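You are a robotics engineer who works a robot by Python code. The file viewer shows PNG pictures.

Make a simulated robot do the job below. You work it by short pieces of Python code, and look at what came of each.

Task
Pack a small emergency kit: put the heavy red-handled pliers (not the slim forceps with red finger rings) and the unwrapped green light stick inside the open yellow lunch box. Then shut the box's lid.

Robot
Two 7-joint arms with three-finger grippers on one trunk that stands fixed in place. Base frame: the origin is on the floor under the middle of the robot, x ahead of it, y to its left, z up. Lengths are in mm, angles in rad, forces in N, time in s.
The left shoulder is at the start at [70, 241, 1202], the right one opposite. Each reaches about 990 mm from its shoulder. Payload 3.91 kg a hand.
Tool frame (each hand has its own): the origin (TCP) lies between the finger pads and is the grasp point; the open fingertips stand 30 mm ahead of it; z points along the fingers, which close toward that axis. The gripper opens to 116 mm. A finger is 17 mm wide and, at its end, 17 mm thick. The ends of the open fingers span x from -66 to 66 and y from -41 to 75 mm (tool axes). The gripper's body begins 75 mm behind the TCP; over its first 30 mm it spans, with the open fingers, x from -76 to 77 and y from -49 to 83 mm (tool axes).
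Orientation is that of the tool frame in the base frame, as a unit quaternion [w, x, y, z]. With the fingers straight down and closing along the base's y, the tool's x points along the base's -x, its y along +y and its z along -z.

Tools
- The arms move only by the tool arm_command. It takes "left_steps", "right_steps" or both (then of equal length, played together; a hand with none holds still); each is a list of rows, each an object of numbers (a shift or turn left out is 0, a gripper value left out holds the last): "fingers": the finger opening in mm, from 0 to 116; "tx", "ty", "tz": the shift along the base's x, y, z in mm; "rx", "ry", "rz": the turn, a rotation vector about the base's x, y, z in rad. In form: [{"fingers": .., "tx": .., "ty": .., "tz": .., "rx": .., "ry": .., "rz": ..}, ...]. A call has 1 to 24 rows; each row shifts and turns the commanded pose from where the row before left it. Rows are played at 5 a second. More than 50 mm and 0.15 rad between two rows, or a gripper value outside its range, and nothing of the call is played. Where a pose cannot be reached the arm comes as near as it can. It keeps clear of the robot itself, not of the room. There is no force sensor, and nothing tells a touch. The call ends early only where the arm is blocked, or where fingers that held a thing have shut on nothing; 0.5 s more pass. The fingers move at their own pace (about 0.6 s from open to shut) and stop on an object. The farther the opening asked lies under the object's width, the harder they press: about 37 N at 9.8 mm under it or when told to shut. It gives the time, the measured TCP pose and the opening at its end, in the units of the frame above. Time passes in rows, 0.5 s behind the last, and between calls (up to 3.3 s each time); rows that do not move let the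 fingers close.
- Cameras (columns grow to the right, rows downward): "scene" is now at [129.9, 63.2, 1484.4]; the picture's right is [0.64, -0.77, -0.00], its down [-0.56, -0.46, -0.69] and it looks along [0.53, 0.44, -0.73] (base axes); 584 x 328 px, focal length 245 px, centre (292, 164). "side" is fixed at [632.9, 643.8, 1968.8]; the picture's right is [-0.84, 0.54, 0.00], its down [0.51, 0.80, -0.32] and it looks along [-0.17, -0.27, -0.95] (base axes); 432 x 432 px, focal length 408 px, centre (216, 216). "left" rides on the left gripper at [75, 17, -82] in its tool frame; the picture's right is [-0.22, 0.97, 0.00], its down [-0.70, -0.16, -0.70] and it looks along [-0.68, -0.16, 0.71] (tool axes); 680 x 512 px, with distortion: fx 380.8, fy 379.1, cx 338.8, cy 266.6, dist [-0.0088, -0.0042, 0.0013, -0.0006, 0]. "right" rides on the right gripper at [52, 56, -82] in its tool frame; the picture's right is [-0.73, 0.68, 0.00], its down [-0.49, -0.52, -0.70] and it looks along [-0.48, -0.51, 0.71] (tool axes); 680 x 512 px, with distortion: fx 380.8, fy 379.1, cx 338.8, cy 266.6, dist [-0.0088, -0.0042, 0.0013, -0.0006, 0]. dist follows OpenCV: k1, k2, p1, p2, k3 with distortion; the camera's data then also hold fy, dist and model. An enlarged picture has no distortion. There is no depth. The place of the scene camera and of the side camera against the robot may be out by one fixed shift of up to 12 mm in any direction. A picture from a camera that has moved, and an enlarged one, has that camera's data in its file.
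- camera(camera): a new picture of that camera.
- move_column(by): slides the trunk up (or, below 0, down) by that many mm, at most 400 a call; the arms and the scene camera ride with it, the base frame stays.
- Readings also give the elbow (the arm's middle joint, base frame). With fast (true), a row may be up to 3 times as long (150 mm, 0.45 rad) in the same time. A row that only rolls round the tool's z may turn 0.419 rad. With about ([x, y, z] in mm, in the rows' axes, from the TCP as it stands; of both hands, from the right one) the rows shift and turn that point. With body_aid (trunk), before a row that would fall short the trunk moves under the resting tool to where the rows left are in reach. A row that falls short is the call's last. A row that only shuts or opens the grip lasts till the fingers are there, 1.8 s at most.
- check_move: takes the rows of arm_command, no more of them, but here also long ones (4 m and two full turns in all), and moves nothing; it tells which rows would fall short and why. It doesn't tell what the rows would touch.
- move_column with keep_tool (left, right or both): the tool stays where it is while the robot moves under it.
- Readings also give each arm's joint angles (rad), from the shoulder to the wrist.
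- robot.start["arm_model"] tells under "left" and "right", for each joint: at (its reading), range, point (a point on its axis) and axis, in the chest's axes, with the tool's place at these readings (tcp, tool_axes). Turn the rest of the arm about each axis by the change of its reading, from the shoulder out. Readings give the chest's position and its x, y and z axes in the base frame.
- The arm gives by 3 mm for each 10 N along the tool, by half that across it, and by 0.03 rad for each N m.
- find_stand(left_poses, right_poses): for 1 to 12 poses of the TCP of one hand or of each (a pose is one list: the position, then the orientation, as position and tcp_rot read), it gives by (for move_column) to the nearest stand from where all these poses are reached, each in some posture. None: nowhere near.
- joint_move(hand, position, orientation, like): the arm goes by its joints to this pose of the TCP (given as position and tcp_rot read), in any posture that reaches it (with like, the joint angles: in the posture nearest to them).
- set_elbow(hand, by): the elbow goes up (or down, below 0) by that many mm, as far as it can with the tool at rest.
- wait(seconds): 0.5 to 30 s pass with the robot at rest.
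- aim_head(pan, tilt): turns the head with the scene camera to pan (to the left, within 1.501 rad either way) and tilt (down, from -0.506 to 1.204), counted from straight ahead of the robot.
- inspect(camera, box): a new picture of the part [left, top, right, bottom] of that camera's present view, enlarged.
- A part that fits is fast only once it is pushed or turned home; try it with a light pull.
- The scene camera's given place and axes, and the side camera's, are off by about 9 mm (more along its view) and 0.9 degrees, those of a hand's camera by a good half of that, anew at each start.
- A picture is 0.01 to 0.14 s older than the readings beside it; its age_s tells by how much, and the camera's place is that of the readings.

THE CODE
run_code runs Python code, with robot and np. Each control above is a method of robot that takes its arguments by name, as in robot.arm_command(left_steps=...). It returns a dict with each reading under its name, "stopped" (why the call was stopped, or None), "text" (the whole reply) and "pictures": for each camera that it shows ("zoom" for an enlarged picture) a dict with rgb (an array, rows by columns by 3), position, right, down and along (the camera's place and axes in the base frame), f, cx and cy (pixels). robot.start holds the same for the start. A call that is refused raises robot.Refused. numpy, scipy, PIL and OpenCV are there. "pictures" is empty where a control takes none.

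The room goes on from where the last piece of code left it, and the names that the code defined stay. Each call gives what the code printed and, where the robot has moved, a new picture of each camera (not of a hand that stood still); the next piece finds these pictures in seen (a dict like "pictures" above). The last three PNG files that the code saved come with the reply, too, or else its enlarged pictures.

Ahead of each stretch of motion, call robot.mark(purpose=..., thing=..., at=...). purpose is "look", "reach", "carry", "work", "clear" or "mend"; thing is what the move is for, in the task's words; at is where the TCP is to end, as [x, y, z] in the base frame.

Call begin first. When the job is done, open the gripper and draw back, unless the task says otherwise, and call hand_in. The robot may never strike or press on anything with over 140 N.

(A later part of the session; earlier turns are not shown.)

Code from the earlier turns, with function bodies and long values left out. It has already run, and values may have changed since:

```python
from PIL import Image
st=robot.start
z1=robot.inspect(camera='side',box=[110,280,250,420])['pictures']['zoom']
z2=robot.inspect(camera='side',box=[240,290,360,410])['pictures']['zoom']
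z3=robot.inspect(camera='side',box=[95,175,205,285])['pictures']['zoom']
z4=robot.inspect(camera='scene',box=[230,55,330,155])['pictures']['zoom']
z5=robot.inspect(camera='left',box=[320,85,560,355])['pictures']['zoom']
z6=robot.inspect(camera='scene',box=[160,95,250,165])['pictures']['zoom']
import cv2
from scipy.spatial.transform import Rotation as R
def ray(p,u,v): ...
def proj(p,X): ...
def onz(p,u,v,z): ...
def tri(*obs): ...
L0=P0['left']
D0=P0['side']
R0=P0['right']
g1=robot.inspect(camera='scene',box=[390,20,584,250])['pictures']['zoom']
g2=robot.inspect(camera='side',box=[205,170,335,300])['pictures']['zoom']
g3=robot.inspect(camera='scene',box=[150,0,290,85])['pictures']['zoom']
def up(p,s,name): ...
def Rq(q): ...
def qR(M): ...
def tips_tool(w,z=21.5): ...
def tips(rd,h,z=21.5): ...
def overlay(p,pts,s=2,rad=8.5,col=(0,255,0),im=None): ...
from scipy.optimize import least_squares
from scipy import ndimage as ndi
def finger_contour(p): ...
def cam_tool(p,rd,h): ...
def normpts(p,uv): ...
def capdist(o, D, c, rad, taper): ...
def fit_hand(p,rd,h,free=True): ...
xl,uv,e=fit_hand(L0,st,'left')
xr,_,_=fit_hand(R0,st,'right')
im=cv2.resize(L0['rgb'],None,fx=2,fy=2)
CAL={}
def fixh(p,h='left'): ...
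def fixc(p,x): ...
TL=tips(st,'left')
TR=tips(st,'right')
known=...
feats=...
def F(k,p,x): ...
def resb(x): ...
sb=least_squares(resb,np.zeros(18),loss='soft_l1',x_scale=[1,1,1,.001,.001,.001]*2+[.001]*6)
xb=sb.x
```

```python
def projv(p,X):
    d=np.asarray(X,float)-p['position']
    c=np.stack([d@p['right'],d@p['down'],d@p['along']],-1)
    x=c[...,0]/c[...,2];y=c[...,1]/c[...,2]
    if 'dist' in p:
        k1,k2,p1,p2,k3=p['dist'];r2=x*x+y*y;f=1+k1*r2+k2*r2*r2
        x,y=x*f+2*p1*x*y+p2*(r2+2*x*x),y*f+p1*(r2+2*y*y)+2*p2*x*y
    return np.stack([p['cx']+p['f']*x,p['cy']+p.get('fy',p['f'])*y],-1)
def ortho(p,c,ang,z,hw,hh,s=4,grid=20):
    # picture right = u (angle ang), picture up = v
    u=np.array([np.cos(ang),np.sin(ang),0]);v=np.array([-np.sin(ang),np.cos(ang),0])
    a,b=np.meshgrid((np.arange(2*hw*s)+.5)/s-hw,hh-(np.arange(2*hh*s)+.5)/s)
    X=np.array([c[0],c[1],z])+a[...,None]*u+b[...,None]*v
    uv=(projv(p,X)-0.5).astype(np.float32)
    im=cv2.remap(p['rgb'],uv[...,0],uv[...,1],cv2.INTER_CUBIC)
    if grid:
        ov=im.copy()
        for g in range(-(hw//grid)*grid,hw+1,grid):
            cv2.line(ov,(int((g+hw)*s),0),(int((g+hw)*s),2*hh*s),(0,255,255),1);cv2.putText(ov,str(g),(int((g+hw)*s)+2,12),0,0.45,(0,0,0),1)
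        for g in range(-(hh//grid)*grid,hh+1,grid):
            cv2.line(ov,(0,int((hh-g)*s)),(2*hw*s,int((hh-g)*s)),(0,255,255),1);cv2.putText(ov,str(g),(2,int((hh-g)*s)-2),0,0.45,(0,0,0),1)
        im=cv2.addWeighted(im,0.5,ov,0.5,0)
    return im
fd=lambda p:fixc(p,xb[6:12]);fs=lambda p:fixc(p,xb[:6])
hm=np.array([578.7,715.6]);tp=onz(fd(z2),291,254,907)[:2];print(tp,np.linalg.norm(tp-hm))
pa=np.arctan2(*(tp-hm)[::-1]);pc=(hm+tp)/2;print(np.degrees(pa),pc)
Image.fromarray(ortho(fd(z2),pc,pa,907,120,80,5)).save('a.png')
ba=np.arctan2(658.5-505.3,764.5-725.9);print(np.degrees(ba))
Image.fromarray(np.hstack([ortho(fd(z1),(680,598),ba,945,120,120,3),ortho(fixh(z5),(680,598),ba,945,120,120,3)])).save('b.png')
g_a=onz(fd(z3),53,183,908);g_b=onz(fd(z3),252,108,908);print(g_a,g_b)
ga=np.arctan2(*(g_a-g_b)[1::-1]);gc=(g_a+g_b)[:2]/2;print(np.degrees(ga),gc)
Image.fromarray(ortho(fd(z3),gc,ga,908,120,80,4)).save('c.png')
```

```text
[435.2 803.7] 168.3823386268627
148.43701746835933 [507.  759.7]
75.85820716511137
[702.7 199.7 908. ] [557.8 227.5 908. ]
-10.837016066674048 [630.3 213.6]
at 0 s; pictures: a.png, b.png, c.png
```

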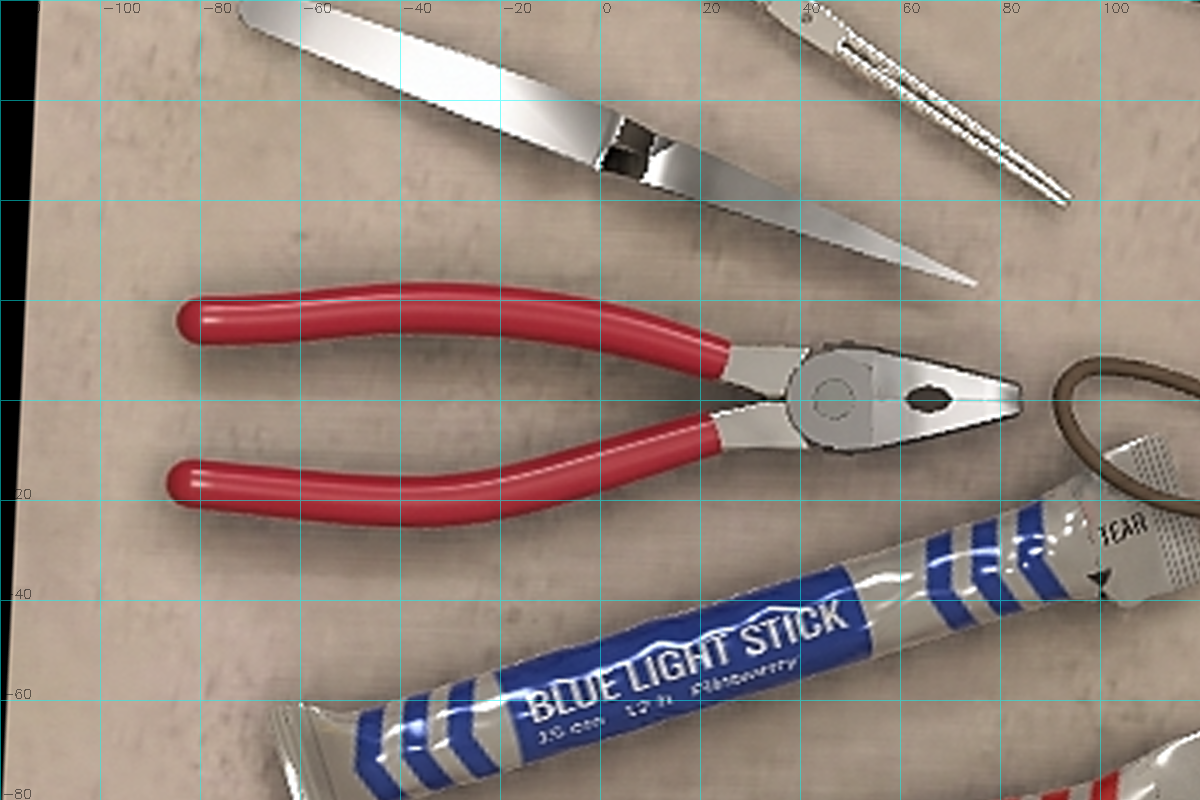

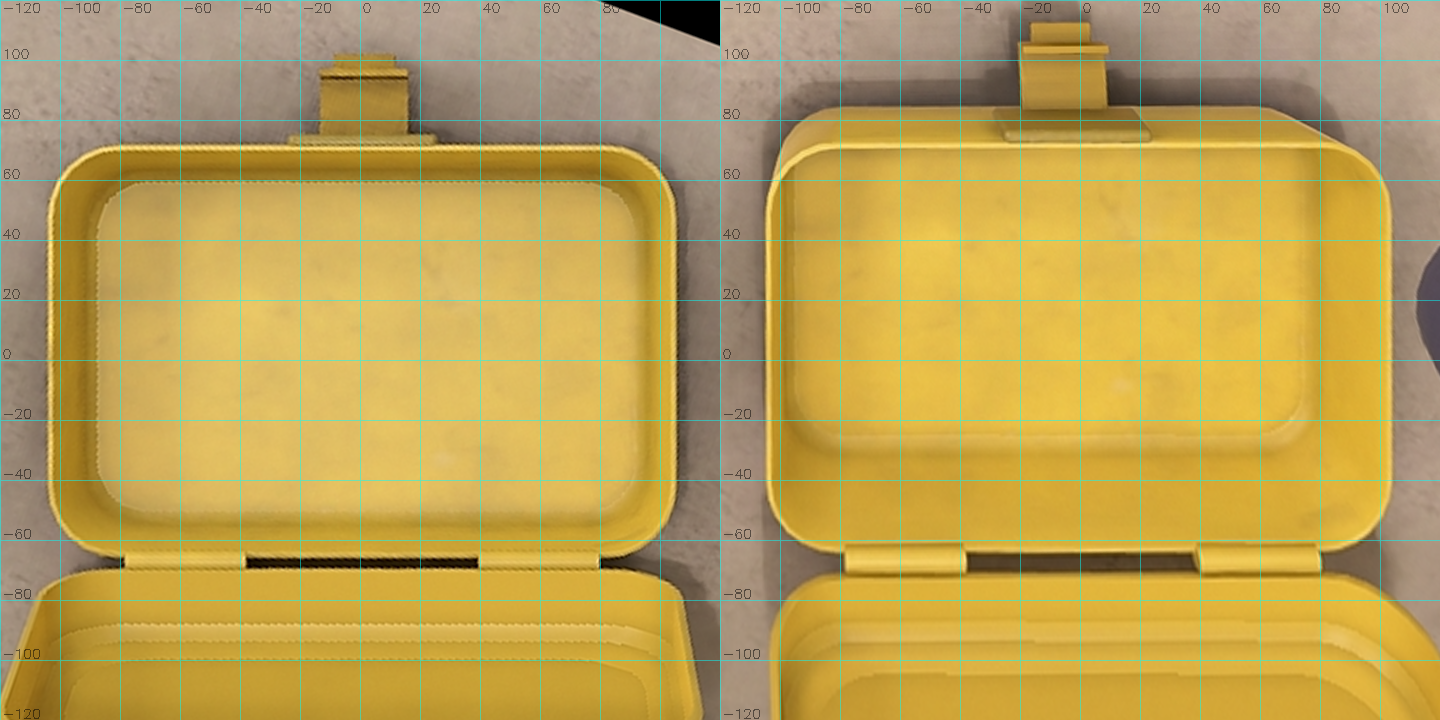

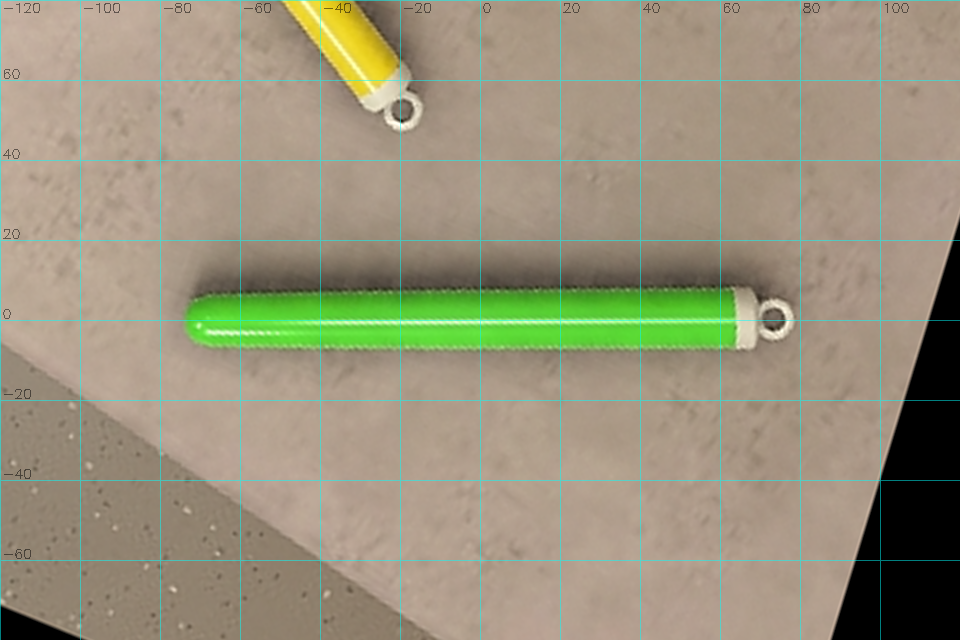

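```python
top=np.array([(-80,20),(-60,21.5),(-40,23.5),(-30,23.5),(-20,22.7),(-10,21),(0,18.6),(10,16),(20,13),(25.5,11.5),(26,10.7),(42,10.7),(48,11.5),(60,9.5),(84,3)])
bot=np.array([(-80,-21.5),(-60,-24),(-40,-25.2),(-30,-25),(-20,-23.3),(-10,-20.5),(0,-17.4),(10,-14.4),(20,-11.6),(24,-10.6),(25,-9.7),(42,-9.7),(48,-11),(60,-8.5),(84,-3)])
twz=np.array([(-70,74),(-1,46),(8,43),(75,22.5)]);blue=np.array([(-50,-62),(-20,-53),(48,-33),(88,-19)])
def pd(P,q):
    a=P[:-1];b=P[1:];t=np.clip(((q-a)*(b-a)).sum(1)/((b-a)**2).sum(1),0,1);return np.linalg.norm(a+t[:,None]*(b-a)-q,axis=1).min()
def fing(c,th,r): return np.array([c+r*np.array([np.cos(th+k*2*np.pi/3),np.sin(th+k*2*np.pi/3)]) for k in range(3)])
for cu in(-5,0,4,8):
    f=lambda x:[pd(P,q)-8.5 for P,q in zip((top,bot,bot),fing(np.array([cu,x[0]]),x[1],x[2]))]
    x=least_squares(f,[-8,np.radians(103),36]).x
    print(cu,x[0].round(1),np.degrees(x[1]).round(1),'open',(2*(x[2]-8.5)).round(1),fing(np.array([cu,x[0]]),x[1],x[2]).round(1).tolist())
    Fo=fing(np.array([cu,x[0]-1.5]),x[1],x[2]+6)
    print('   ',[round(pd(P,q)-8.5,1) for P,q in zip((top,bot,bot),Fo)],[round(pd(P,q)-8.5,1) for P,q in zip((twz,blue,blue),Fo)])
RD=np.diag([-1.,1,-1])
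def Ry(deg): return R.from_euler('z',deg,degrees=True).as_matrix()@RD
def chk(seq,p0,M0):
    rows=[];p=np.array(p0,float);M=M0
    for q,N in seq:
        d=np.array(q)-p;r=R.from_matrix(N@M.T).as_rotvec();rows.append(dict(zip(('tx','ty','tz','rx','ry','rz'),map(float,np.r_[d,r]))));p=np.array(q,float);M=N
    return robot.check_move(left_steps=rows)['text']
print(chk([((510,768,1020),Ry(41)),((510,768,931),Ry(41)),((510,768,1030),Ry(41)),((695,595,1030),Ry(-31)),((695,595,934),Ry(-31)),((680,595,1050),Ry(-31)),((630,213,1000),Ry(-71)),((630,213,931),Ry(-71)),((630,213,1030),Ry(-71)),((640,607,1030),Ry(16)),((640,607,934),Ry(16)),((640,607,1140),Ry(16)),((770,575,1140),Ry(16)),((770,575,1070),Ry(16)),((600,620,1005),Ry(16))],st['left_position'],Rq(st['left_tcp_rot'])))
# gripper's outline seen from above
Rt=Rq(st['left_tcp_rot']);t=np.array(st['left_position'])
for nm,uv_,zz in(('rail',(76,335),125),('rail',(80,420),125),('rail2',(652,610),125),('rail2',(580,660),125),('box',(258,530),150),('box',(380,585),150),('wrist',(222,200),230),('wrist',(480,445),230),('wrist',(775,160),230),('cam',(820,255),85)):
    X=onz(fd(g2),uv_[0]/2,uv_[1]/2,t[2]+zz);a=Rt.T@(X-t);print(nm,a,np.hypot(*a[:2]).round(1))
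```

```text
-5 -7.2 103.3 open 60.0 [[-13.9, 30.3], [-33.0, -33.6], [31.9, -18.2]]
    [np.float64(4.0), np.float64(5.5), np.float64(3.2)] [np.float64(7.4), np.float64(9.7), np.float64(5.5)]
0 -7.3 103.3 open 58.5 [[-8.7, 29.4], [-27.5, -33.2], [36.1, -18.2]]
    [np.float64(4.0), np.float64(5.3), np.float64(3.0)] [np.float64(6.3), np.float64(8.5), np.float64(4.3)]
4 -7.4 102.9 open 56.4 [[-4.2, 28.4], [-22.9, -32.4], [39.1, -18.2]]
    [np.float64(3.9), np.float64(4.8), np.float64(2.4)] [np.float64(5.6), np.float64(8.0), np.float64(3.4)]
8 -7.6 102.4 open 54.4 [[0.4, 27.3], [-18.4, -31.6], [42.0, -18.4]]
    [np.float64(3.9), np.float64(4.7), np.float64(2.2)] [np.float64(5.1), np.float64(7.5), np.float64(2.2)]
left hand would fall short: row 13, 14 (row 13: the arm is stretched; short by 39.0 mm and 0.0 rad; another posture of the arm reaches the last pose; with body_aid the robot looks for a place from which the rows are in reach)
rail [ -66.3  -42.7 -125. ] 78.9
rail [ -76.5  -25.6 -125. ] 80.7
rail2 [   4.3   78.7 -125. ] 78.8
rail2 [ -15.5   78.9 -125. ] 80.4
box [ -62.4   20.9 -150. ] 65.8
box [ -47.7   44.7 -150. ] 65.3
wrist [ -47.6  -22.1 -230. ] 52.5
wrist [ -35.1   43.  -230. ] 55.5
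wrist [  44.3   28.4 -230. ] 52.6
cam [103.6  28.7 -85. ] 107.5
at 0 s; pictures: scene, side
```

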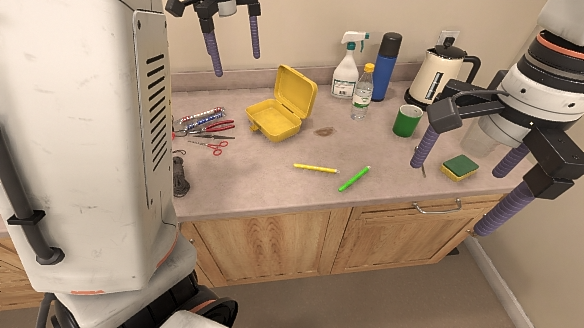

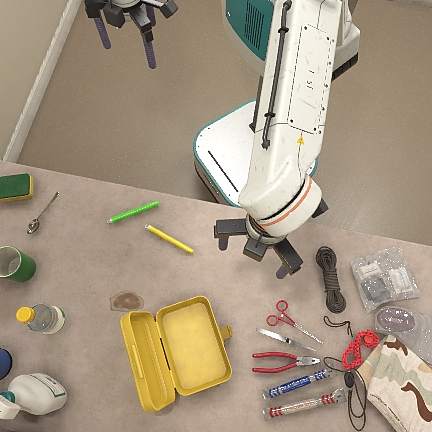

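```python
from scipy.spatial.transform import Slerp
from scipy.special import comb
cur={'p':np.array(st['left_position']),'M':Rq(st['left_tcp_rot']),'w':116.}
def mkrows(poses):
    rows=[];p=cur['p'];M=cur['M']
    for q,N,w in poses:
        d=np.array(q)-p;r=R.from_matrix(N@M.T).as_rotvec()
        row=dict(zip(('tx','ty','tz','rx','ry','rz'),map(float,np.r_[d,r])))
        if w is not None: row['fingers']=float(w)
        rows.append(row);p=np.array(q,float);M=N
    return rows
def play(poses,**kw):
    global rd
    rd=robot.arm_command(left_steps=mkrows(poses),**kw)
    cur['p']=np.array(poses[-1][0],float);cur['M']=poses[-1][1]
    ws=[w for _,_,w in poses if w is not None]
    if ws: cur['w']=ws[-1]
    e=R.from_matrix(Rq(rd['left_tcp_rot'])@cur['M'].T).as_rotvec()
    print('t',rd['t'],'stopped',rd['stopped'],'pos',rd['left_position'],'err',np.array(rd['left_position'])-cur['p'],'rot err deg',np.degrees(e).round(2).tolist(),'w',rd['left_grip_width'],'elbow',rd['left_elbow'],'q',rd['left_joint angles'],'chest',rd['chest position'])
    return rd
def bez(ctrl,M1=None,w1=None,n=None,vmax=44,rs=(0,1),ws=(0,1),start=None):
    s0=start or cur
    C=np.array([s0['p']]+list(ctrl),float);k=len(C)-1
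    tt=np.linspace(0,1,600);B=sum(comb(k,i)*(tt**i*(1-tt)**(k-i))[:,None]*C[i] for i in range(k+1))
    S=np.r_[0,np.cumsum(np.linalg.norm(np.diff(B,axis=0),axis=1))]
    M1=s0['M'] if M1 is None else M1
    rv=R.from_matrix(M1@s0['M'].T).as_rotvec()
    for m in ([n] if n else range(3,25)):
        x=(np.arange(m)+.5)/m;v=np.minimum(1,np.minimum(x,1-x)/0.25);v=np.sin(v*np.pi/2);s=np.cumsum(v)/v.sum()
        fr=np.clip((s-rs[0])/(rs[1]-rs[0]),0,1)
        if np.diff(np.r_[0,s]).max()*S[-1]<=vmax and np.diff(np.r_[0,fr]).max()*np.linalg.norm(rv)<=0.14: break
    out=[]
    for a,b in zip(s,fr):
        q=np.array([np.interp(a*S[-1],S,B[:,j]) for j in range(3)])
        w=None if w1 is None else s0['w']+(w1-s0['w'])*np.clip((a-ws[0])/(ws[1]-ws[0]),0,1)
        out.append((q,R.from_rotvec(rv*b).as_matrix()@s0['M'],w))
    if w1 is not None: # steps of the opening of 3.5 mm or more
        last=s0['w'];o2=[]
        for q,N,w in out:
            if abs(w-w1)<3.5: w=w1
            if abs(w-last)>=3.5 or (w==w1 and last!=w1): last=w;o2.append((q,N,w))
            else: o2.append((q,N,None))
        out=o2
    return out
def frame(c,a): return lambda u,v,z: np.array([c[0]+u*np.cos(a)-v*np.sin(a),c[1]+u*np.sin(a)+v*np.cos(a),z])
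PF=frame(pc,pa);BF=frame((680,598),ba);GF=frame(gc,ga)
yawP=np.degrees(pa)+103.3-90-120;print(yawP)
tgt=PF(0,-8.8,1000)
robot.mark(purpose='reach',thing='red-handled pliers',at=PF(0,-8.8,932).tolist())
ps=bez([PF(0,-8.8,1170),tgt],Ry(yawP),71,rs=(0,0.85),ws=(0.1,0.7));print(len(ps))
r1=play(ps)
```

```text
41.73701746835934
11
t 3.4 stopped None pos [511.6, 765.8, 1001.3] err [ 0.  -1.4  1.3] rot err deg [-0.15, 0.07, 0.1] w 71.1 elbow [336.5, 440.8, 1367.3] q [2.192, 0.503, -0.88, 1.094, 0.899, -1.344, -0.021] chest [4.0, 1.7, 1200.8]
at 3 s; pictures: scene, left, side
```

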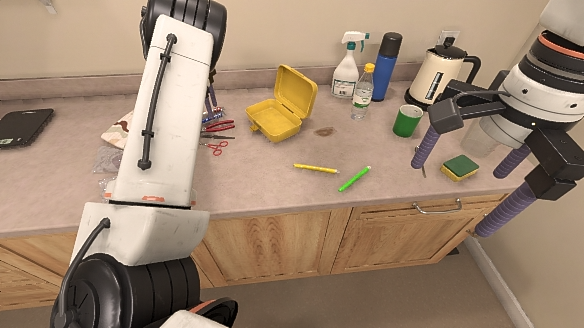

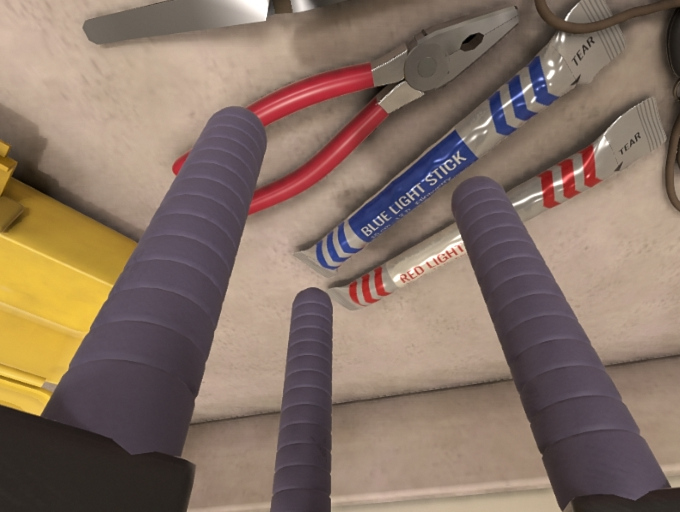

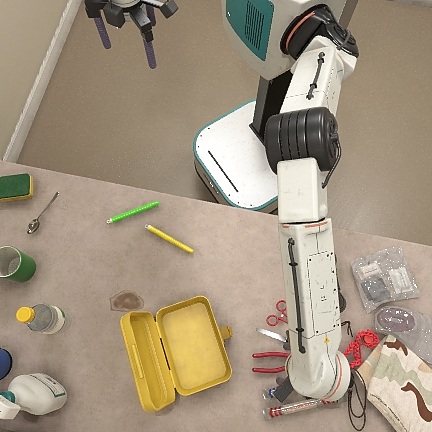

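```python
L1=seen['left'];l1=fixh(L1)
x1,_,_=fit_hand(L1,r1,'left')
im=ortho(l1,pc,pa,907,120,80,5)
for T in tips(r1,'left'):
    d=T[:2]-pc;u=d@[np.cos(pa),np.sin(pa)];v=d@[-np.sin(pa),np.cos(pa)];print(round(u,1),round(v,1))
    cv2.circle(im,(int((u+120)*5),int((80-v)*5)),int(8.5*5),(0,255,0),2)
Image.fromarray(im).save('a.png')
Image.fromarray(overlay(l1,tips(r1,'left'))).save('b.png')
print('pivot',tri((l1,428,67),(fd(z2),236,254)))
print('hole',tri((l1,472,42),(fd(z2),264,254.5)))
print('tri blue',tri((l1,567,84),(fd(z2),321,311)))
print('tri red',tri((l1,622,167),(fd(z2),351,401)))
print('tw',tri((l1,86,31),(fd(z2),57,141),(fixh(L0),466,37)))
# counter height from its texture
def hp(im,a=1.5,b=8):
    g=im.astype(float).mean(-1);return ndi.gaussian_filter(g,a)-ndi.gaussian_filter(g,b)
for (u,v) in((390,345),(420,320),(240,330),(260,260),(130,110)):
    out=[]
    for z in np.arange(893,910,1.):
        c=onz(l1,u,v,z)
        A=hp(ortho(l1,c,0,z,20,20,2,0),2,10);B=hp(ortho(fixh(z5) if 0 else fixh(L0),c,0,z,26,26,2,0),1,10)
        m=cv2.matchTemplate(B.astype(np.float32),A.astype(np.float32),cv2.TM_CCOEFF_NORMED);k=np.unravel_index(m.argmax(),m.shape)
        out.append((z,round(float(m.max()),2),(k[1]-12)/2,-(k[0]-12)/2))
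    print(c,[tuple(map(float,o)) for o in out[::2]])
```

```text
left 466 o0 [ 74.7  18.4 -82.1] dpos [4.21, -2.01, 2.91] drot deg [-0.27, 0.03, 0.39] [-0.1, -0.13] med 0.062
41.5 -20.2
-32.8 -37.9
-11.0 35.3
pivot (array([467.6, 782.7, 912.6]), array([0.4, 0.4]))
hole (array([451.7, 793.3, 910.7]), array([0., 0.]))
tri blue (array([442.5, 842.8, 908.6]), array([1.7, 1.7]))
tri red (array([458.4, 898.4, 910.7]), array([0.8, 0.8]))
tw (array([525.8, 654. , 900.8]), array([0.6, 0.8, 0.5]))
[647.2 886.  909. ] [(893.0, 0.21, -5.5, -5.0), (895.0, 0.22, -4.0, -4.5), (897.0, 0.22, -2.5, -4.0), (899.0, 0.22, -1.5, -3.5), (901.0, 0.23, 0.0, -3.0), (903.0, 0.23, 0.5, -3.0), (905.0, 0.23, 2.0, -2.5), (907.0, 0.24, 3.0, -2.0), (909.0, 0.24, 4.5, -1.5)]
[609.6 887.2 909. ] [(893.0, 0.15, -4.0, -3.0), (895.0, 0.15, -3.0, -2.5), (897.0, 0.16, -2.0, -2.5), (899.0, 0.16, -1.0, -2.0), (901.0, 0.16, 0.0, -2.0), (903.0, 0.17, 1.0, -1.5), (905.0, 0.17, 1.5, -1.5), (907.0, 0.17, 2.5, -1.0), (909.0, 0.17, 3.5, -1.0)]
[684.7 774.5 909. ] [(893.0, 0.03, -0.5, 4.5), (895.0, 0.03, 1.0, 4.5), (897.0, 0.02, 2.5, 4.5), (899.0, 0.02, 4.0, 4.0), (901.0, 0.02, -1.5, 5.0), (903.0, 0.02, 0.0, 4.5), (905.0, 0.03, -6.0, -6.0), (907.0, 0.06, -6.0, 3.5), (909.0, 0.08, -6.0, 6.0)]
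[608.  761.9 909. ] [(893.0, 0.14, -1.0, -6.0), (895.0, 0.14, 0.0, -6.0), (897.0, 0.14, 0.5, -6.0), (899.0, 0.14, 1.5, -6.0), (901.0, 0.15, -6.0, -6.0), (903.0, 0.15, -6.0, -6.0), (905.0, 0.15, -6.0, -6.0), (907.0, 0.15, -6.0, -6.0), (909.0, 0.16, -6.0, -6.0)]
[547.  676.8 909. ] [(893.0, 0.84, -2.5, 3.5), (895.0, 0.83, -2.0, 2.5), (897.0, 0.81, -1.5, 1.0), (899.0, 0.79, -1.0, 0.0), (901.0, 0.76, -0.5, -1.0), (903.0, 0.73, 0.0, -2.5), (905.0, 0.7, 0.5, -3.5), (907.0, 0.67, 1.0, -5.0), (909.0, 0.63, 1.5, -6.0)]
at 3 s; pictures: a.png, b.png
```

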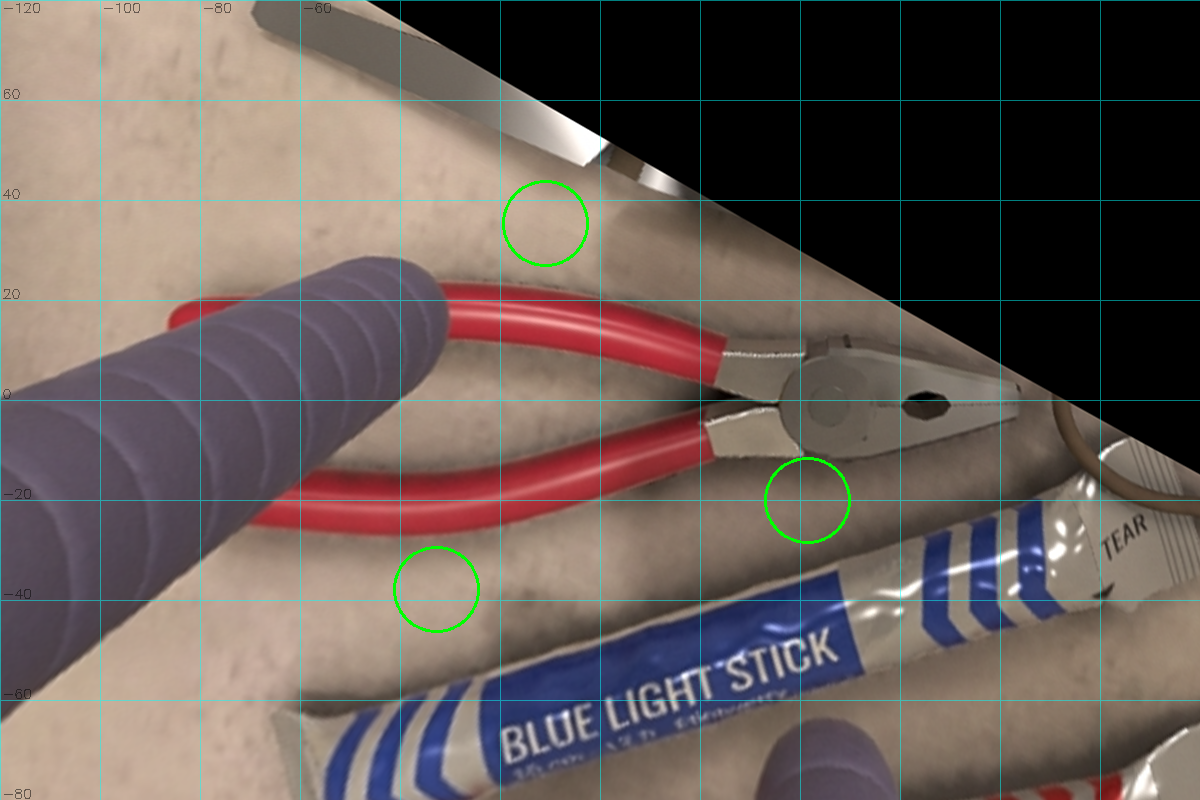

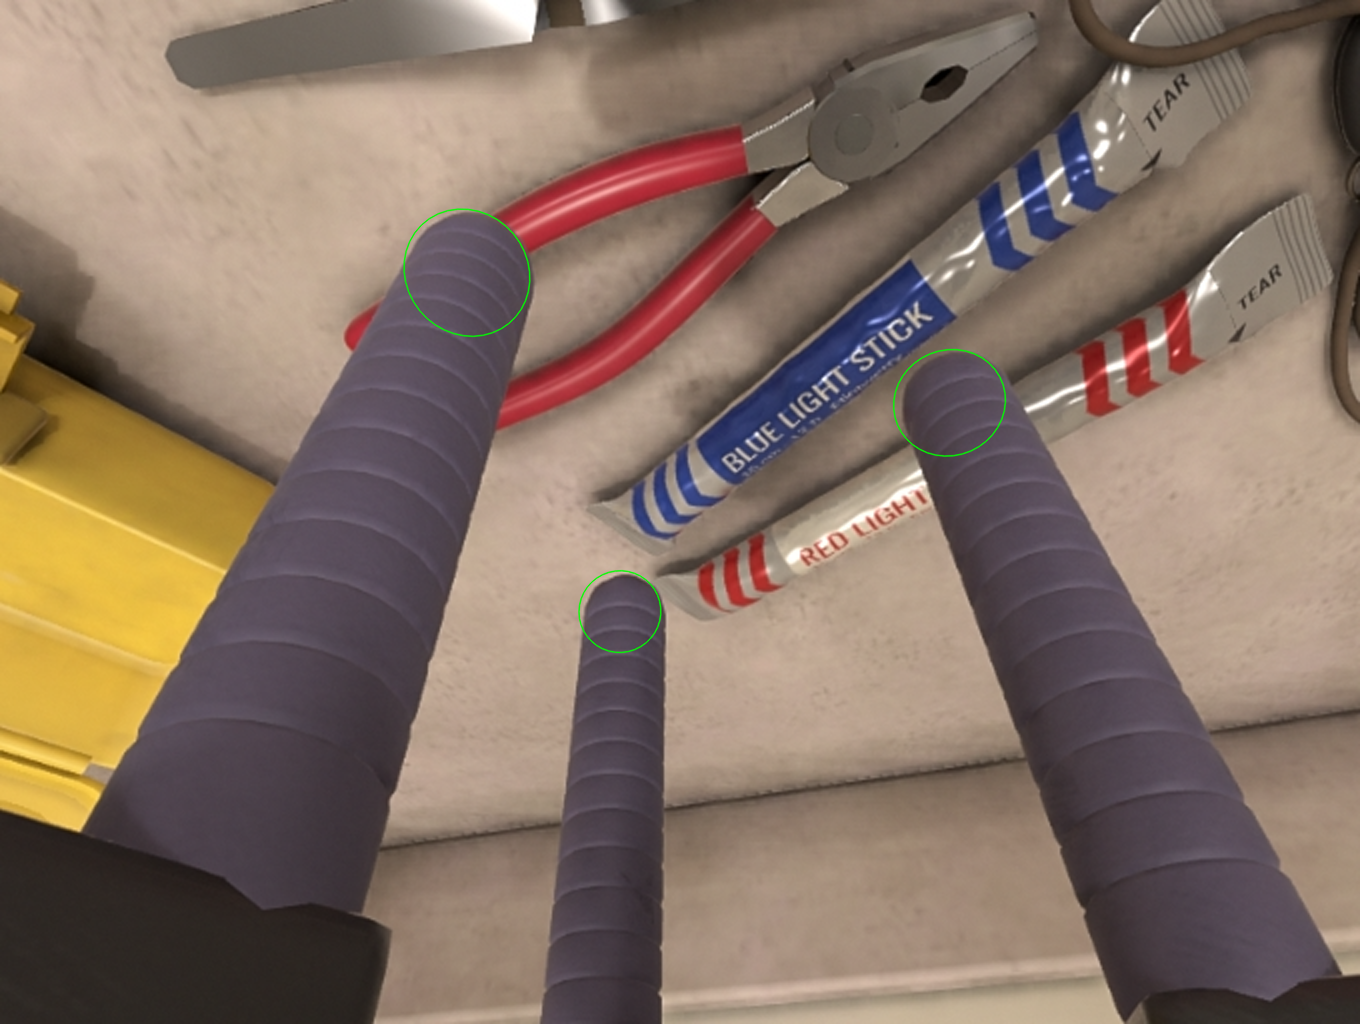

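```python
gP=PF(-1,-11,930.5)
robot.mark(purpose='reach',thing='red-handled pliers',at=gP.tolist())
r2=play(bez([PF(-1,-11,975),gP],n=5))
```

```text
t 4.8 stopped None pos [514.9, 767.5, 933.3] err [ 1.3 -1.   2.8] rot err deg [-0.15, 0.07, 0.1] w 71.1 elbow [346.5, 451.2, 1326.7] q [2.072, 0.536, -0.82, 1.079, 0.925, -1.244, -0.079] chest [4.6, 2.1, 1200.5]
at 5 s; pictures: scene, left, side
```

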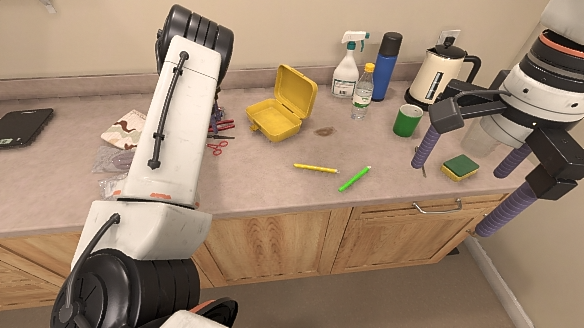

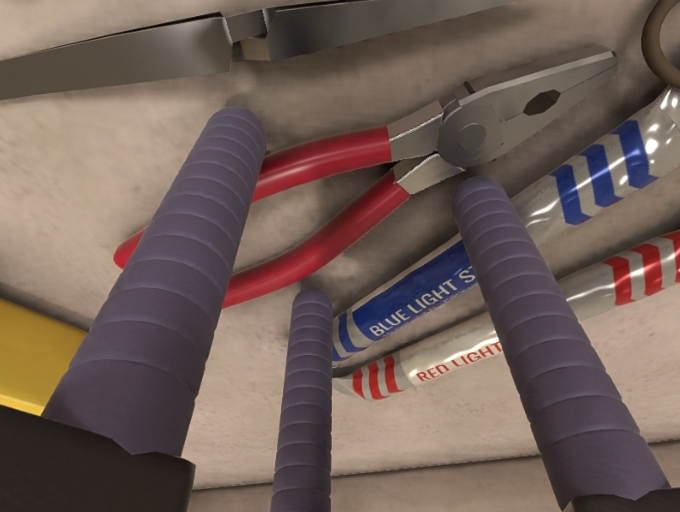

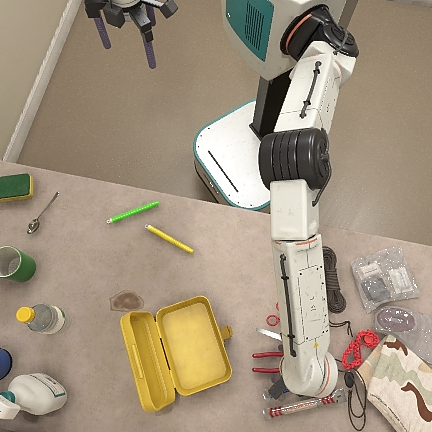

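```python
L2=seen['left'];l2=fixh(L2)
x2,_,_=fit_hand(L2,r2,'left')
def own(p,rd,x):
    o0,M0=cam_tool(p,rd,'left');Rt=Rq(rd['left_tcp_rot']);q=dict(p);q['position']=np.array(rd['left_position'])+Rt@(o0+x[:3]);W=Rt@R.from_rotvec(x[3:6]).as_matrix()@M0;q['right'],q['down'],q['along']=W.T;return q
for a,b in((l1,l2),(own(L1,r1,x1),own(L2,r2,x2))):
    print(a['position'],b['position'])
    print('pivot',tri((a,428,67),(b,473,136)))
    print('hole',tri((a,483,34),(b,559,92)))
    print('tip',tri((a,516,7),(b,612,52)))
    print('tw',tri((a,267,21),(b,230,71)))
    print('grip',tri((a,371,63),(b,388,125)))
    print('bluecorner',tri((a,344,222),(b,351,309)))
print([c['text'][:0] for c in (r1,r2)],L2['position'],L1['position'],r2['pictures'].keys())
for (u,v) in((400,70),(330,95),(140,130),(80,160),(90,260),(400,430),(470,410),(620,100)):
    out=[]
    for z in np.arange(894,909,2.):
        c=onz(l2,u,v,z)
        A=hp(ortho(l2,c,0,z,8,8,3,0),1.5,8);B=hp(ortho(l1,c,0,z,12,12,3,0),1,8)
        m=cv2.matchTemplate(B.astype(np.float32),A.astype(np.float32),cv2.TM_CCOEFF_NORMED);k=np.unravel_index(m.argmax(),m.shape)
        out.append((z,round(float(m.max()),2),round((k[1]-12)/3,1),round(-(k[0]-12)/3,1)))
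    print(c,[tuple(map(float,o)) for o in out[1:-1]])
```

```text
left 367 o0 [ 73.6  17.7 -80.6] dpos [5.36, -1.24, 1.84] drot deg [-0.19, -0.09, 0.38] [-0.04, -0.23] med 0.075
[ 441.3  726.2 1081.9] [ 445.9  728.1 1012.4]
pivot (array([467.6, 781.4, 916.5]), array([0.8, 0.8]))
hole (array([448.5, 794.5, 912.4]), array([1.2, 1.2]))
tip (array([435.4, 801.6, 906.7]), array([1.2, 1.2]))
tw (array([482.3, 719.6, 919.3]), array([0.5, 0.5]))
grip (array([477.8, 761.4, 912.2]), array([0.4, 0.4]))
bluecorner (array([559.7, 796. , 904.1]), array([0.8, 0.8]))
[ 442.   725.6 1080.7] [ 445.2  727.3 1012.3]
pivot (array([467.6, 780.2, 916.6]), array([0.4, 0.4]))
hole (array([448.6, 792.5, 913.9]), array([0.7, 0.7]))
tip (array([435.7, 799.2, 908.9]), array([0.7, 0.7]))
tw (array([483.6, 718.4, 914.6]), array([0.4, 0.4]))
grip (array([478.3, 761. , 909.9]), array([0., 0.]))
bluecorner (array([558.9, 794.3, 904.5]), array([1., 1.]))
['', ''] [ 448.4  731.8 1014.1] [ 443.8  729.9 1083.6] dict_keys([])
[465.9 757.2 908. ] [(896.0, 0.5, -4.0, -4.0), (898.0, 0.51, -4.0, -4.0), (900.0, 0.52, -4.0, -4.0), (902.0, 0.53, -4.0, -4.0), (904.0, 0.53, -4.0, -4.0), (906.0, 0.52, -3.7, -4.0)]
[480.  744.4 908. ] [(896.0, 0.83, -2.7, -1.0), (898.0, 0.83, -2.7, -0.7), (900.0, 0.82, -2.3, -0.7), (902.0, 0.82, -4.0, 2.3), (904.0, 0.82, -4.0, 2.7), (906.0, 0.83, -4.0, 2.7)]
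[514.2 701.5 908. ] [(896.0, 0.69, -3.7, -1.0), (898.0, 0.68, -3.3, -1.3), (900.0, 0.67, -3.0, -1.7), (902.0, 0.66, -2.7, -2.0), (904.0, 0.65, -2.3, -2.0), (906.0, 0.65, -1.7, -2.3)]
[532.7 687.1 908. ] [(896.0, 0.86, -2.7, -0.7), (898.0, 0.86, -2.3, -0.7), (900.0, 0.86, -1.7, -1.0), (902.0, 0.86, -1.0, -1.3), (904.0, 0.85, -0.3, -1.7), (906.0, 0.85, 0.0, -2.0)]
[576.7 693.2 908. ] [(896.0, 0.43, -3.3, -1.0), (898.0, 0.39, -3.7, 4.0), (900.0, 0.39, -2.7, 4.0), (902.0, 0.38, -1.3, 4.0), (904.0, 0.4, 0.3, 3.7), (906.0, 0.39, 1.7, 3.3)]
[649.1 885.8 908. ] [(896.0, 0.86, -4.0, -2.0), (898.0, 0.86, -2.3, -0.7), (900.0, 0.87, -1.0, 0.3), (902.0, 0.86, 0.3, 1.3), (904.0, 0.87, 2.0, 2.7), (906.0, 0.86, 3.3, 3.7)]
[604.6 906.5 908. ] [(896.0, 0.95, -3.3, -2.0), (898.0, 0.95, -2.3, -1.0), (900.0, 0.94, -1.3, 0.3), (902.0, 0.94, 0.0, 1.7), (904.0, 0.94, 1.0, 3.0), (906.0, 0.91, 2.0, 4.0)]
[443.2 813.7 908. ] [(896.0, 0.73, -2.7, -3.0), (898.0, 0.73, -2.7, -2.3), (900.0, 0.73, -2.7, -1.7), (902.0, 0.73, -2.7, -1.0), (904.0, 0.73, -2.7, -0.3), (906.0, 0.73, -2.7, 0.3)]
at 5 s; pictures: none, as the robot has not moved
```

```python
g=cur['p']+[0,0,-1.2]
robot.mark(purpose='reach',thing='red-handled pliers',at=g.tolist())
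r3=play([(g,cur['M'],64),(g,cur['M'],43)])
```

```text
t 5.4 stopped None pos [514.5, 767.0, 931.2] err [ 0.9 -1.5  1.9] rot err deg [-0.4, 0.09, 0.1] w 57.9 elbow [348.6, 453.5, 1326.3] q [2.066, 0.541, -0.817, 1.07, 0.925, -1.251, -0.073] chest [4.3, 1.7, 1200.6]
at 5 s; pictures: scene, left, side
```

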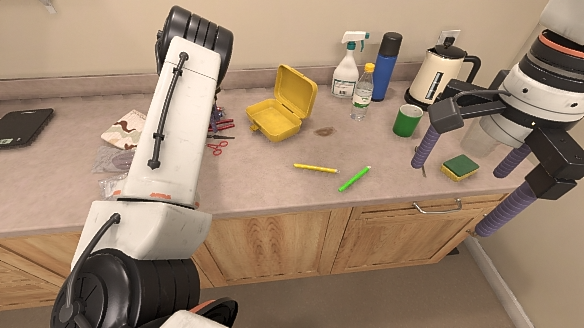

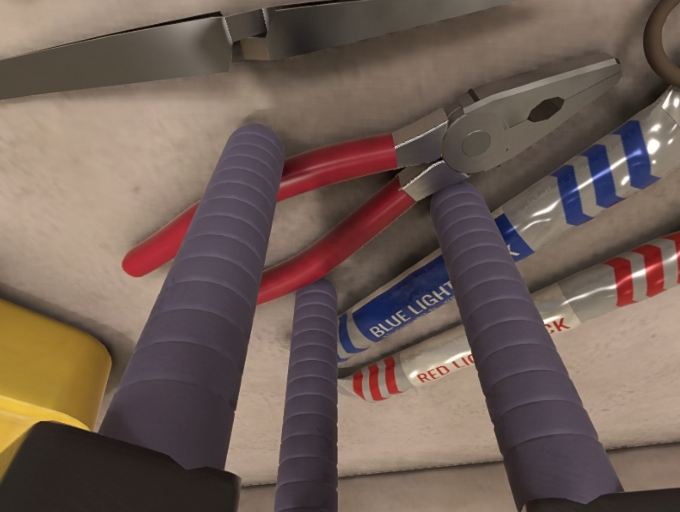

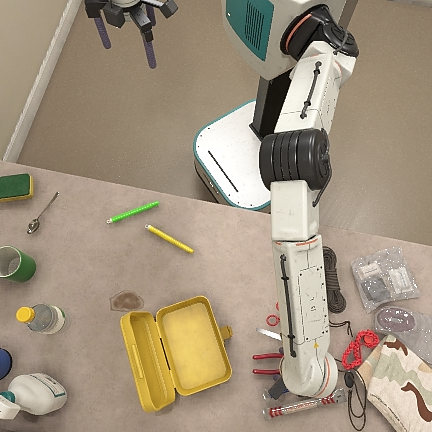

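```python
L3=seen['left']
robot.mark(purpose='carry',thing='red-handled pliers',at=BF(0,-17,934).tolist())
r4=play(bez([cur['p']+[0,0,62]],n=5))
```

```text
t 6.8 stopped None pos [514.0, 769.5, 991.7] err [0.4 1.  0.4] rot err deg [-0.3, 0.13, 0.1] w 57.9 elbow [337.9, 445.9, 1360.2] q [2.175, 0.517, -0.864, 1.075, 0.894, -1.339, -0.016] chest [4.4, 2.2, 1200.5]
at 7 s; pictures: scene, left, side
```

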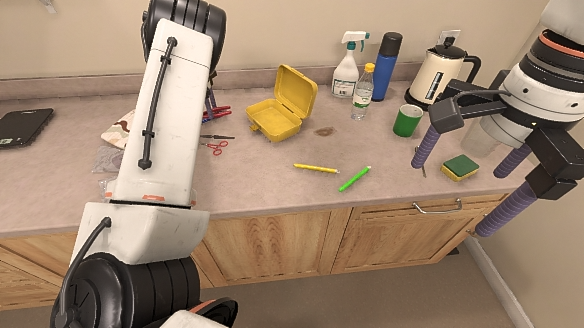

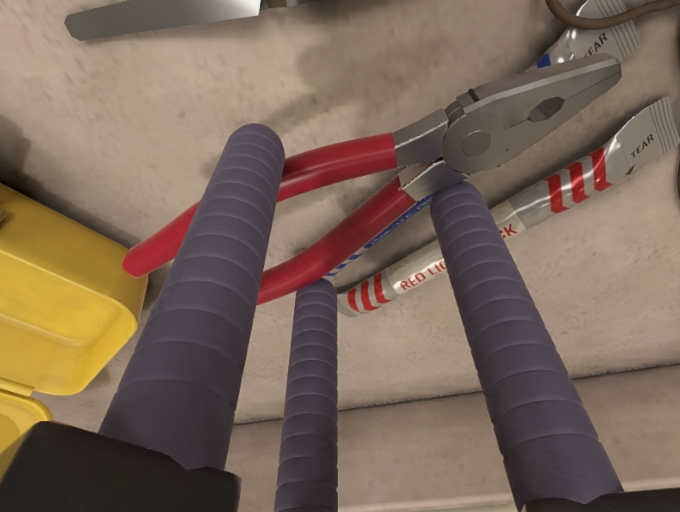

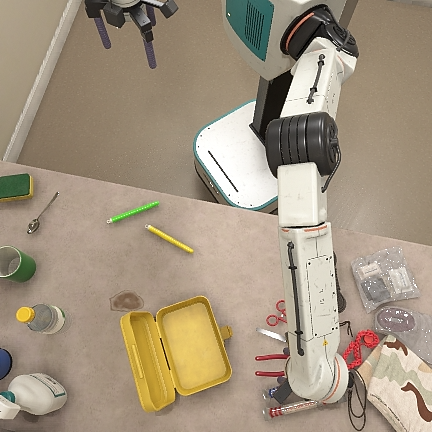

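```python
L4=seen['left'];l4=fixh(L4)
def toolpose(p):
    o,M,o0,M0=CAL['left'];Rt=np.stack([p['right'],p['down'],p['along']],1)@M0.T;return p['position']-Rt@o0,Rt
t4,R4=toolpose(L4);print(t4)
Image.fromarray(ortho(l4,t4[:2],pa,t4[2]-24,110,60,5)).save('a.png')
def inB(X):
    d=np.array(X[:2])-[680,598];return np.array([d@[np.cos(ba),np.sin(ba)],d@[-np.sin(ba),np.cos(ba)],X[2]])
def rrect(a=104.3,b=68,r=24,n=8):
    P=[]
    for k,(sx,sy) in enumerate(((1,1),(-1,1),(-1,-1),(1,-1))):
        for t in np.linspace(0,np.pi/2,n)+k*np.pi/2: P.append((sx*(a-r)+r*np.cos(t),4+sy*(b-r)+r*np.sin(t)))
    return np.array(P)
HV,HZ=-66.5,945.5
def lidpt(u,s,h,th):
    th=np.radians(th);return BF(u,HV+s*np.cos(th)-h*np.sin(th),HZ+s*np.sin(th)+h*np.cos(th))
def drawbox(p,th,H,s=2):
    im=cv2.resize(p['rgb'],None,fx=s,fy=s,interpolation=cv2.INTER_CUBIC)
    for P,c in(([BF(u,v,945.5) for u,v in rrect()],(255,0,0)),([BF(u,v,901) for u,v in rrect(98,62,18)],(255,0,255)),([lidpt(u,v-HV,0,th) for u,v in rrect()],(0,0,255)),([lidpt(u,v-HV,H,th) for u,v in rrect(103,67)],(0,160,0))):
        cv2.polylines(im,[np.round(projv(p,np.array(P))*s*16).astype(np.int32)],True,c,1,cv2.LINE_AA,4)
    return im
print(inB([787.5,571,1082]))
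Image.fromarray(np.hstack([drawbox(fd(z1),104,22),drawbox(fixh(z5),104,22)[100:964,200:1100]])).save('b.png')
Image.fromarray(drawbox(fs(z4),104,22,3)[:,400:1400]).save('c.png')
```

```text
[514.5 769.6 992.5]
[   0.1 -110.8 1082. ]
at 7 s; pictures: a.png, b.png, c.png
```

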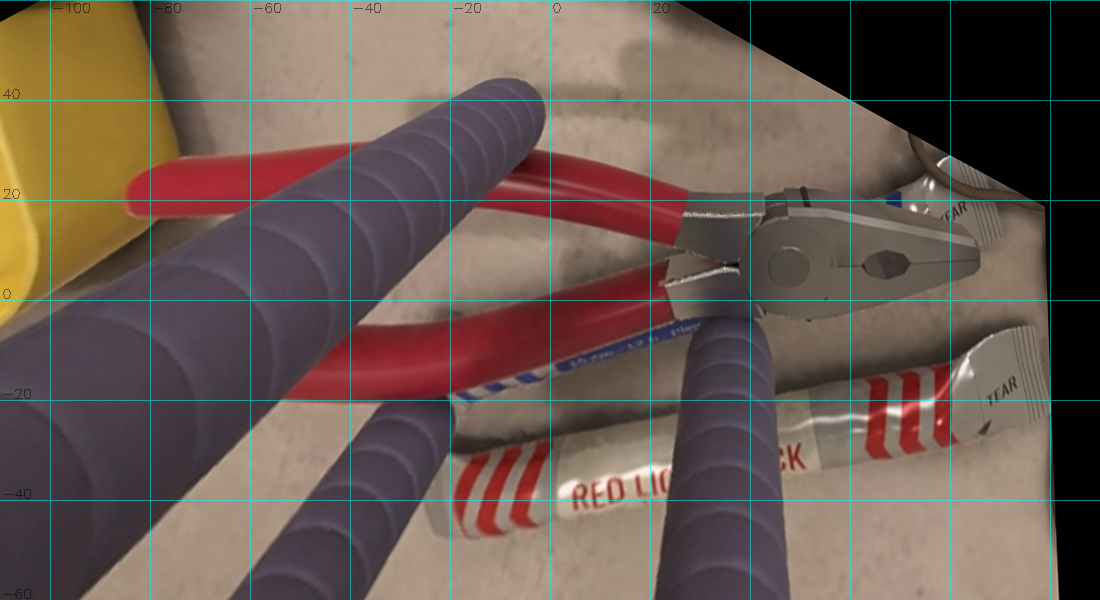

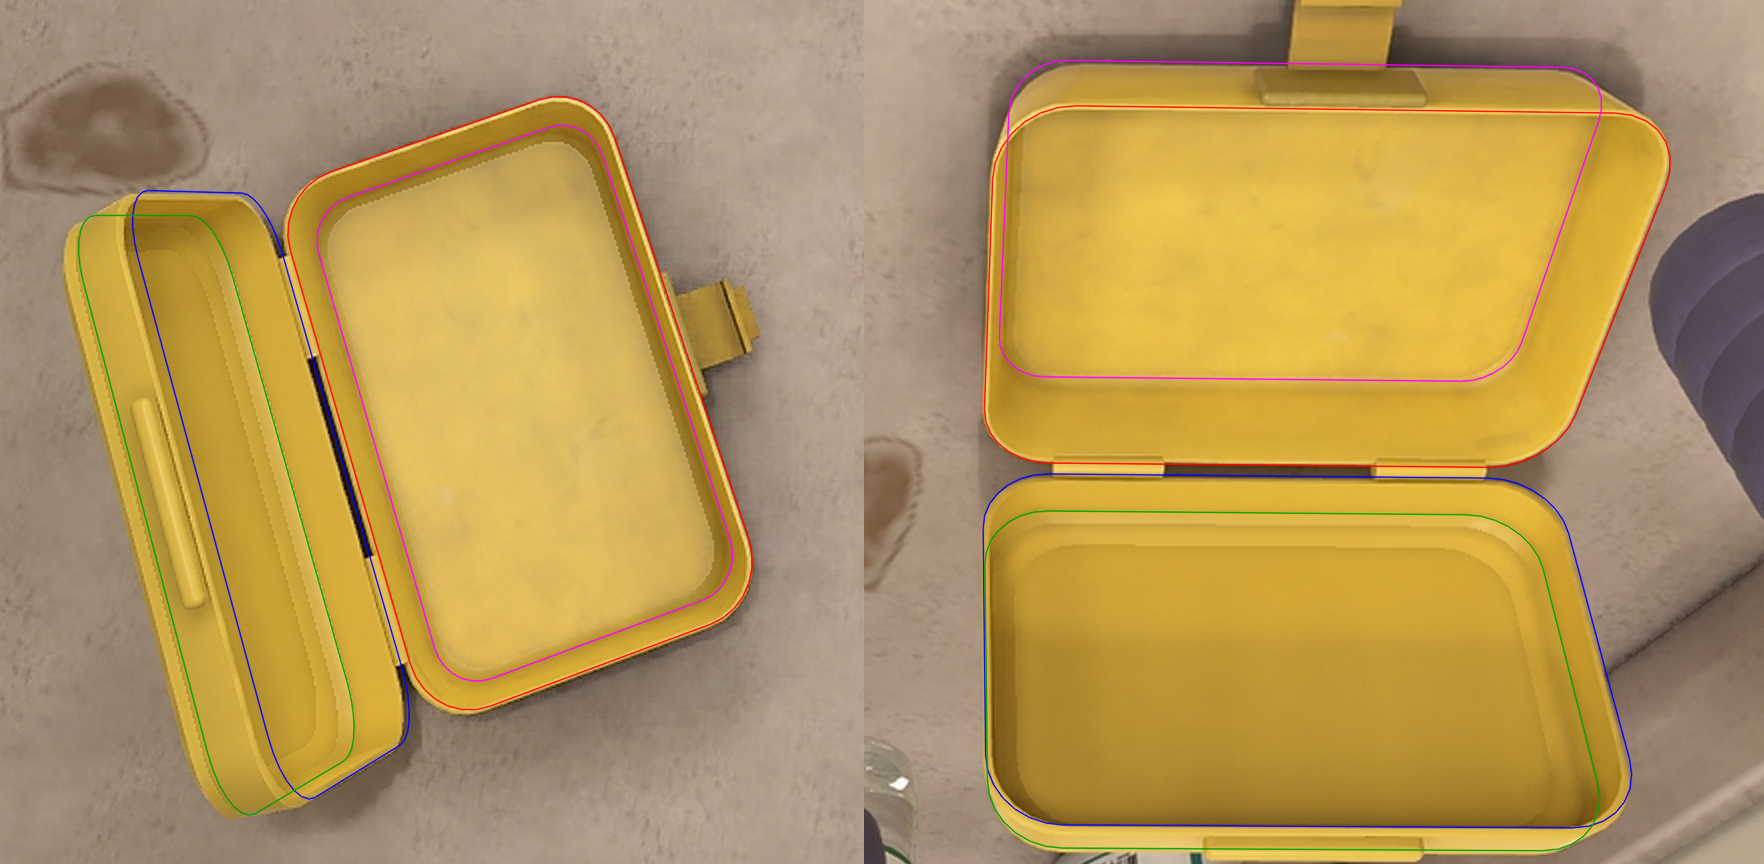

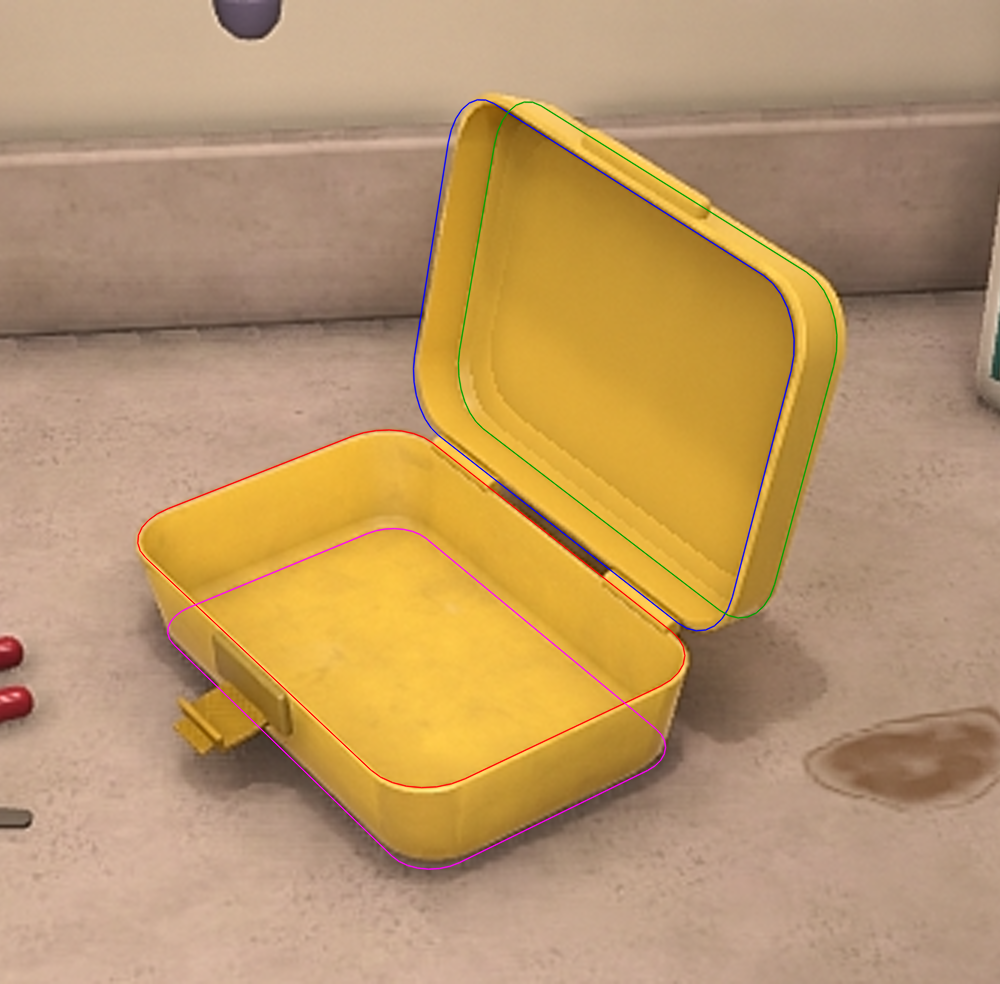

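```python
yawB=yawP+np.degrees(ba-pa)-1.0;print(yawB)
robot.mark(purpose='carry',thing='red-handled pliers',at=BF(0,-17.5,932).tolist())
ps=bez([cur['p']+[20,-20,25],BF(0,-17.5,1035),BF(0,-17.5,982)],Ry(yawB),rs=(0,0.92));print(len(ps))
r5=play(ps)
L5=robot.camera(camera='left')['pictures']['left'];l5=fixh(L5)
Image.fromarray(drawbox(l5,105,28)).save('a.png')
```

```text
-31.841792834888622
13
t 9.9 stopped None pos [696.5, 593.0, 982.5] err [-0.5 -0.7  0.5] rot err deg [0.06, 0.22, -0.21] w 57.9 elbow [392.2, 372.2, 1335.6] q [2.046, 0.321, -0.517, 0.894, 0.742, -1.384, -0.824] chest [5.1, 2.0, 1201.1]
at 10 s; pictures: scene, left, side, a.png
```

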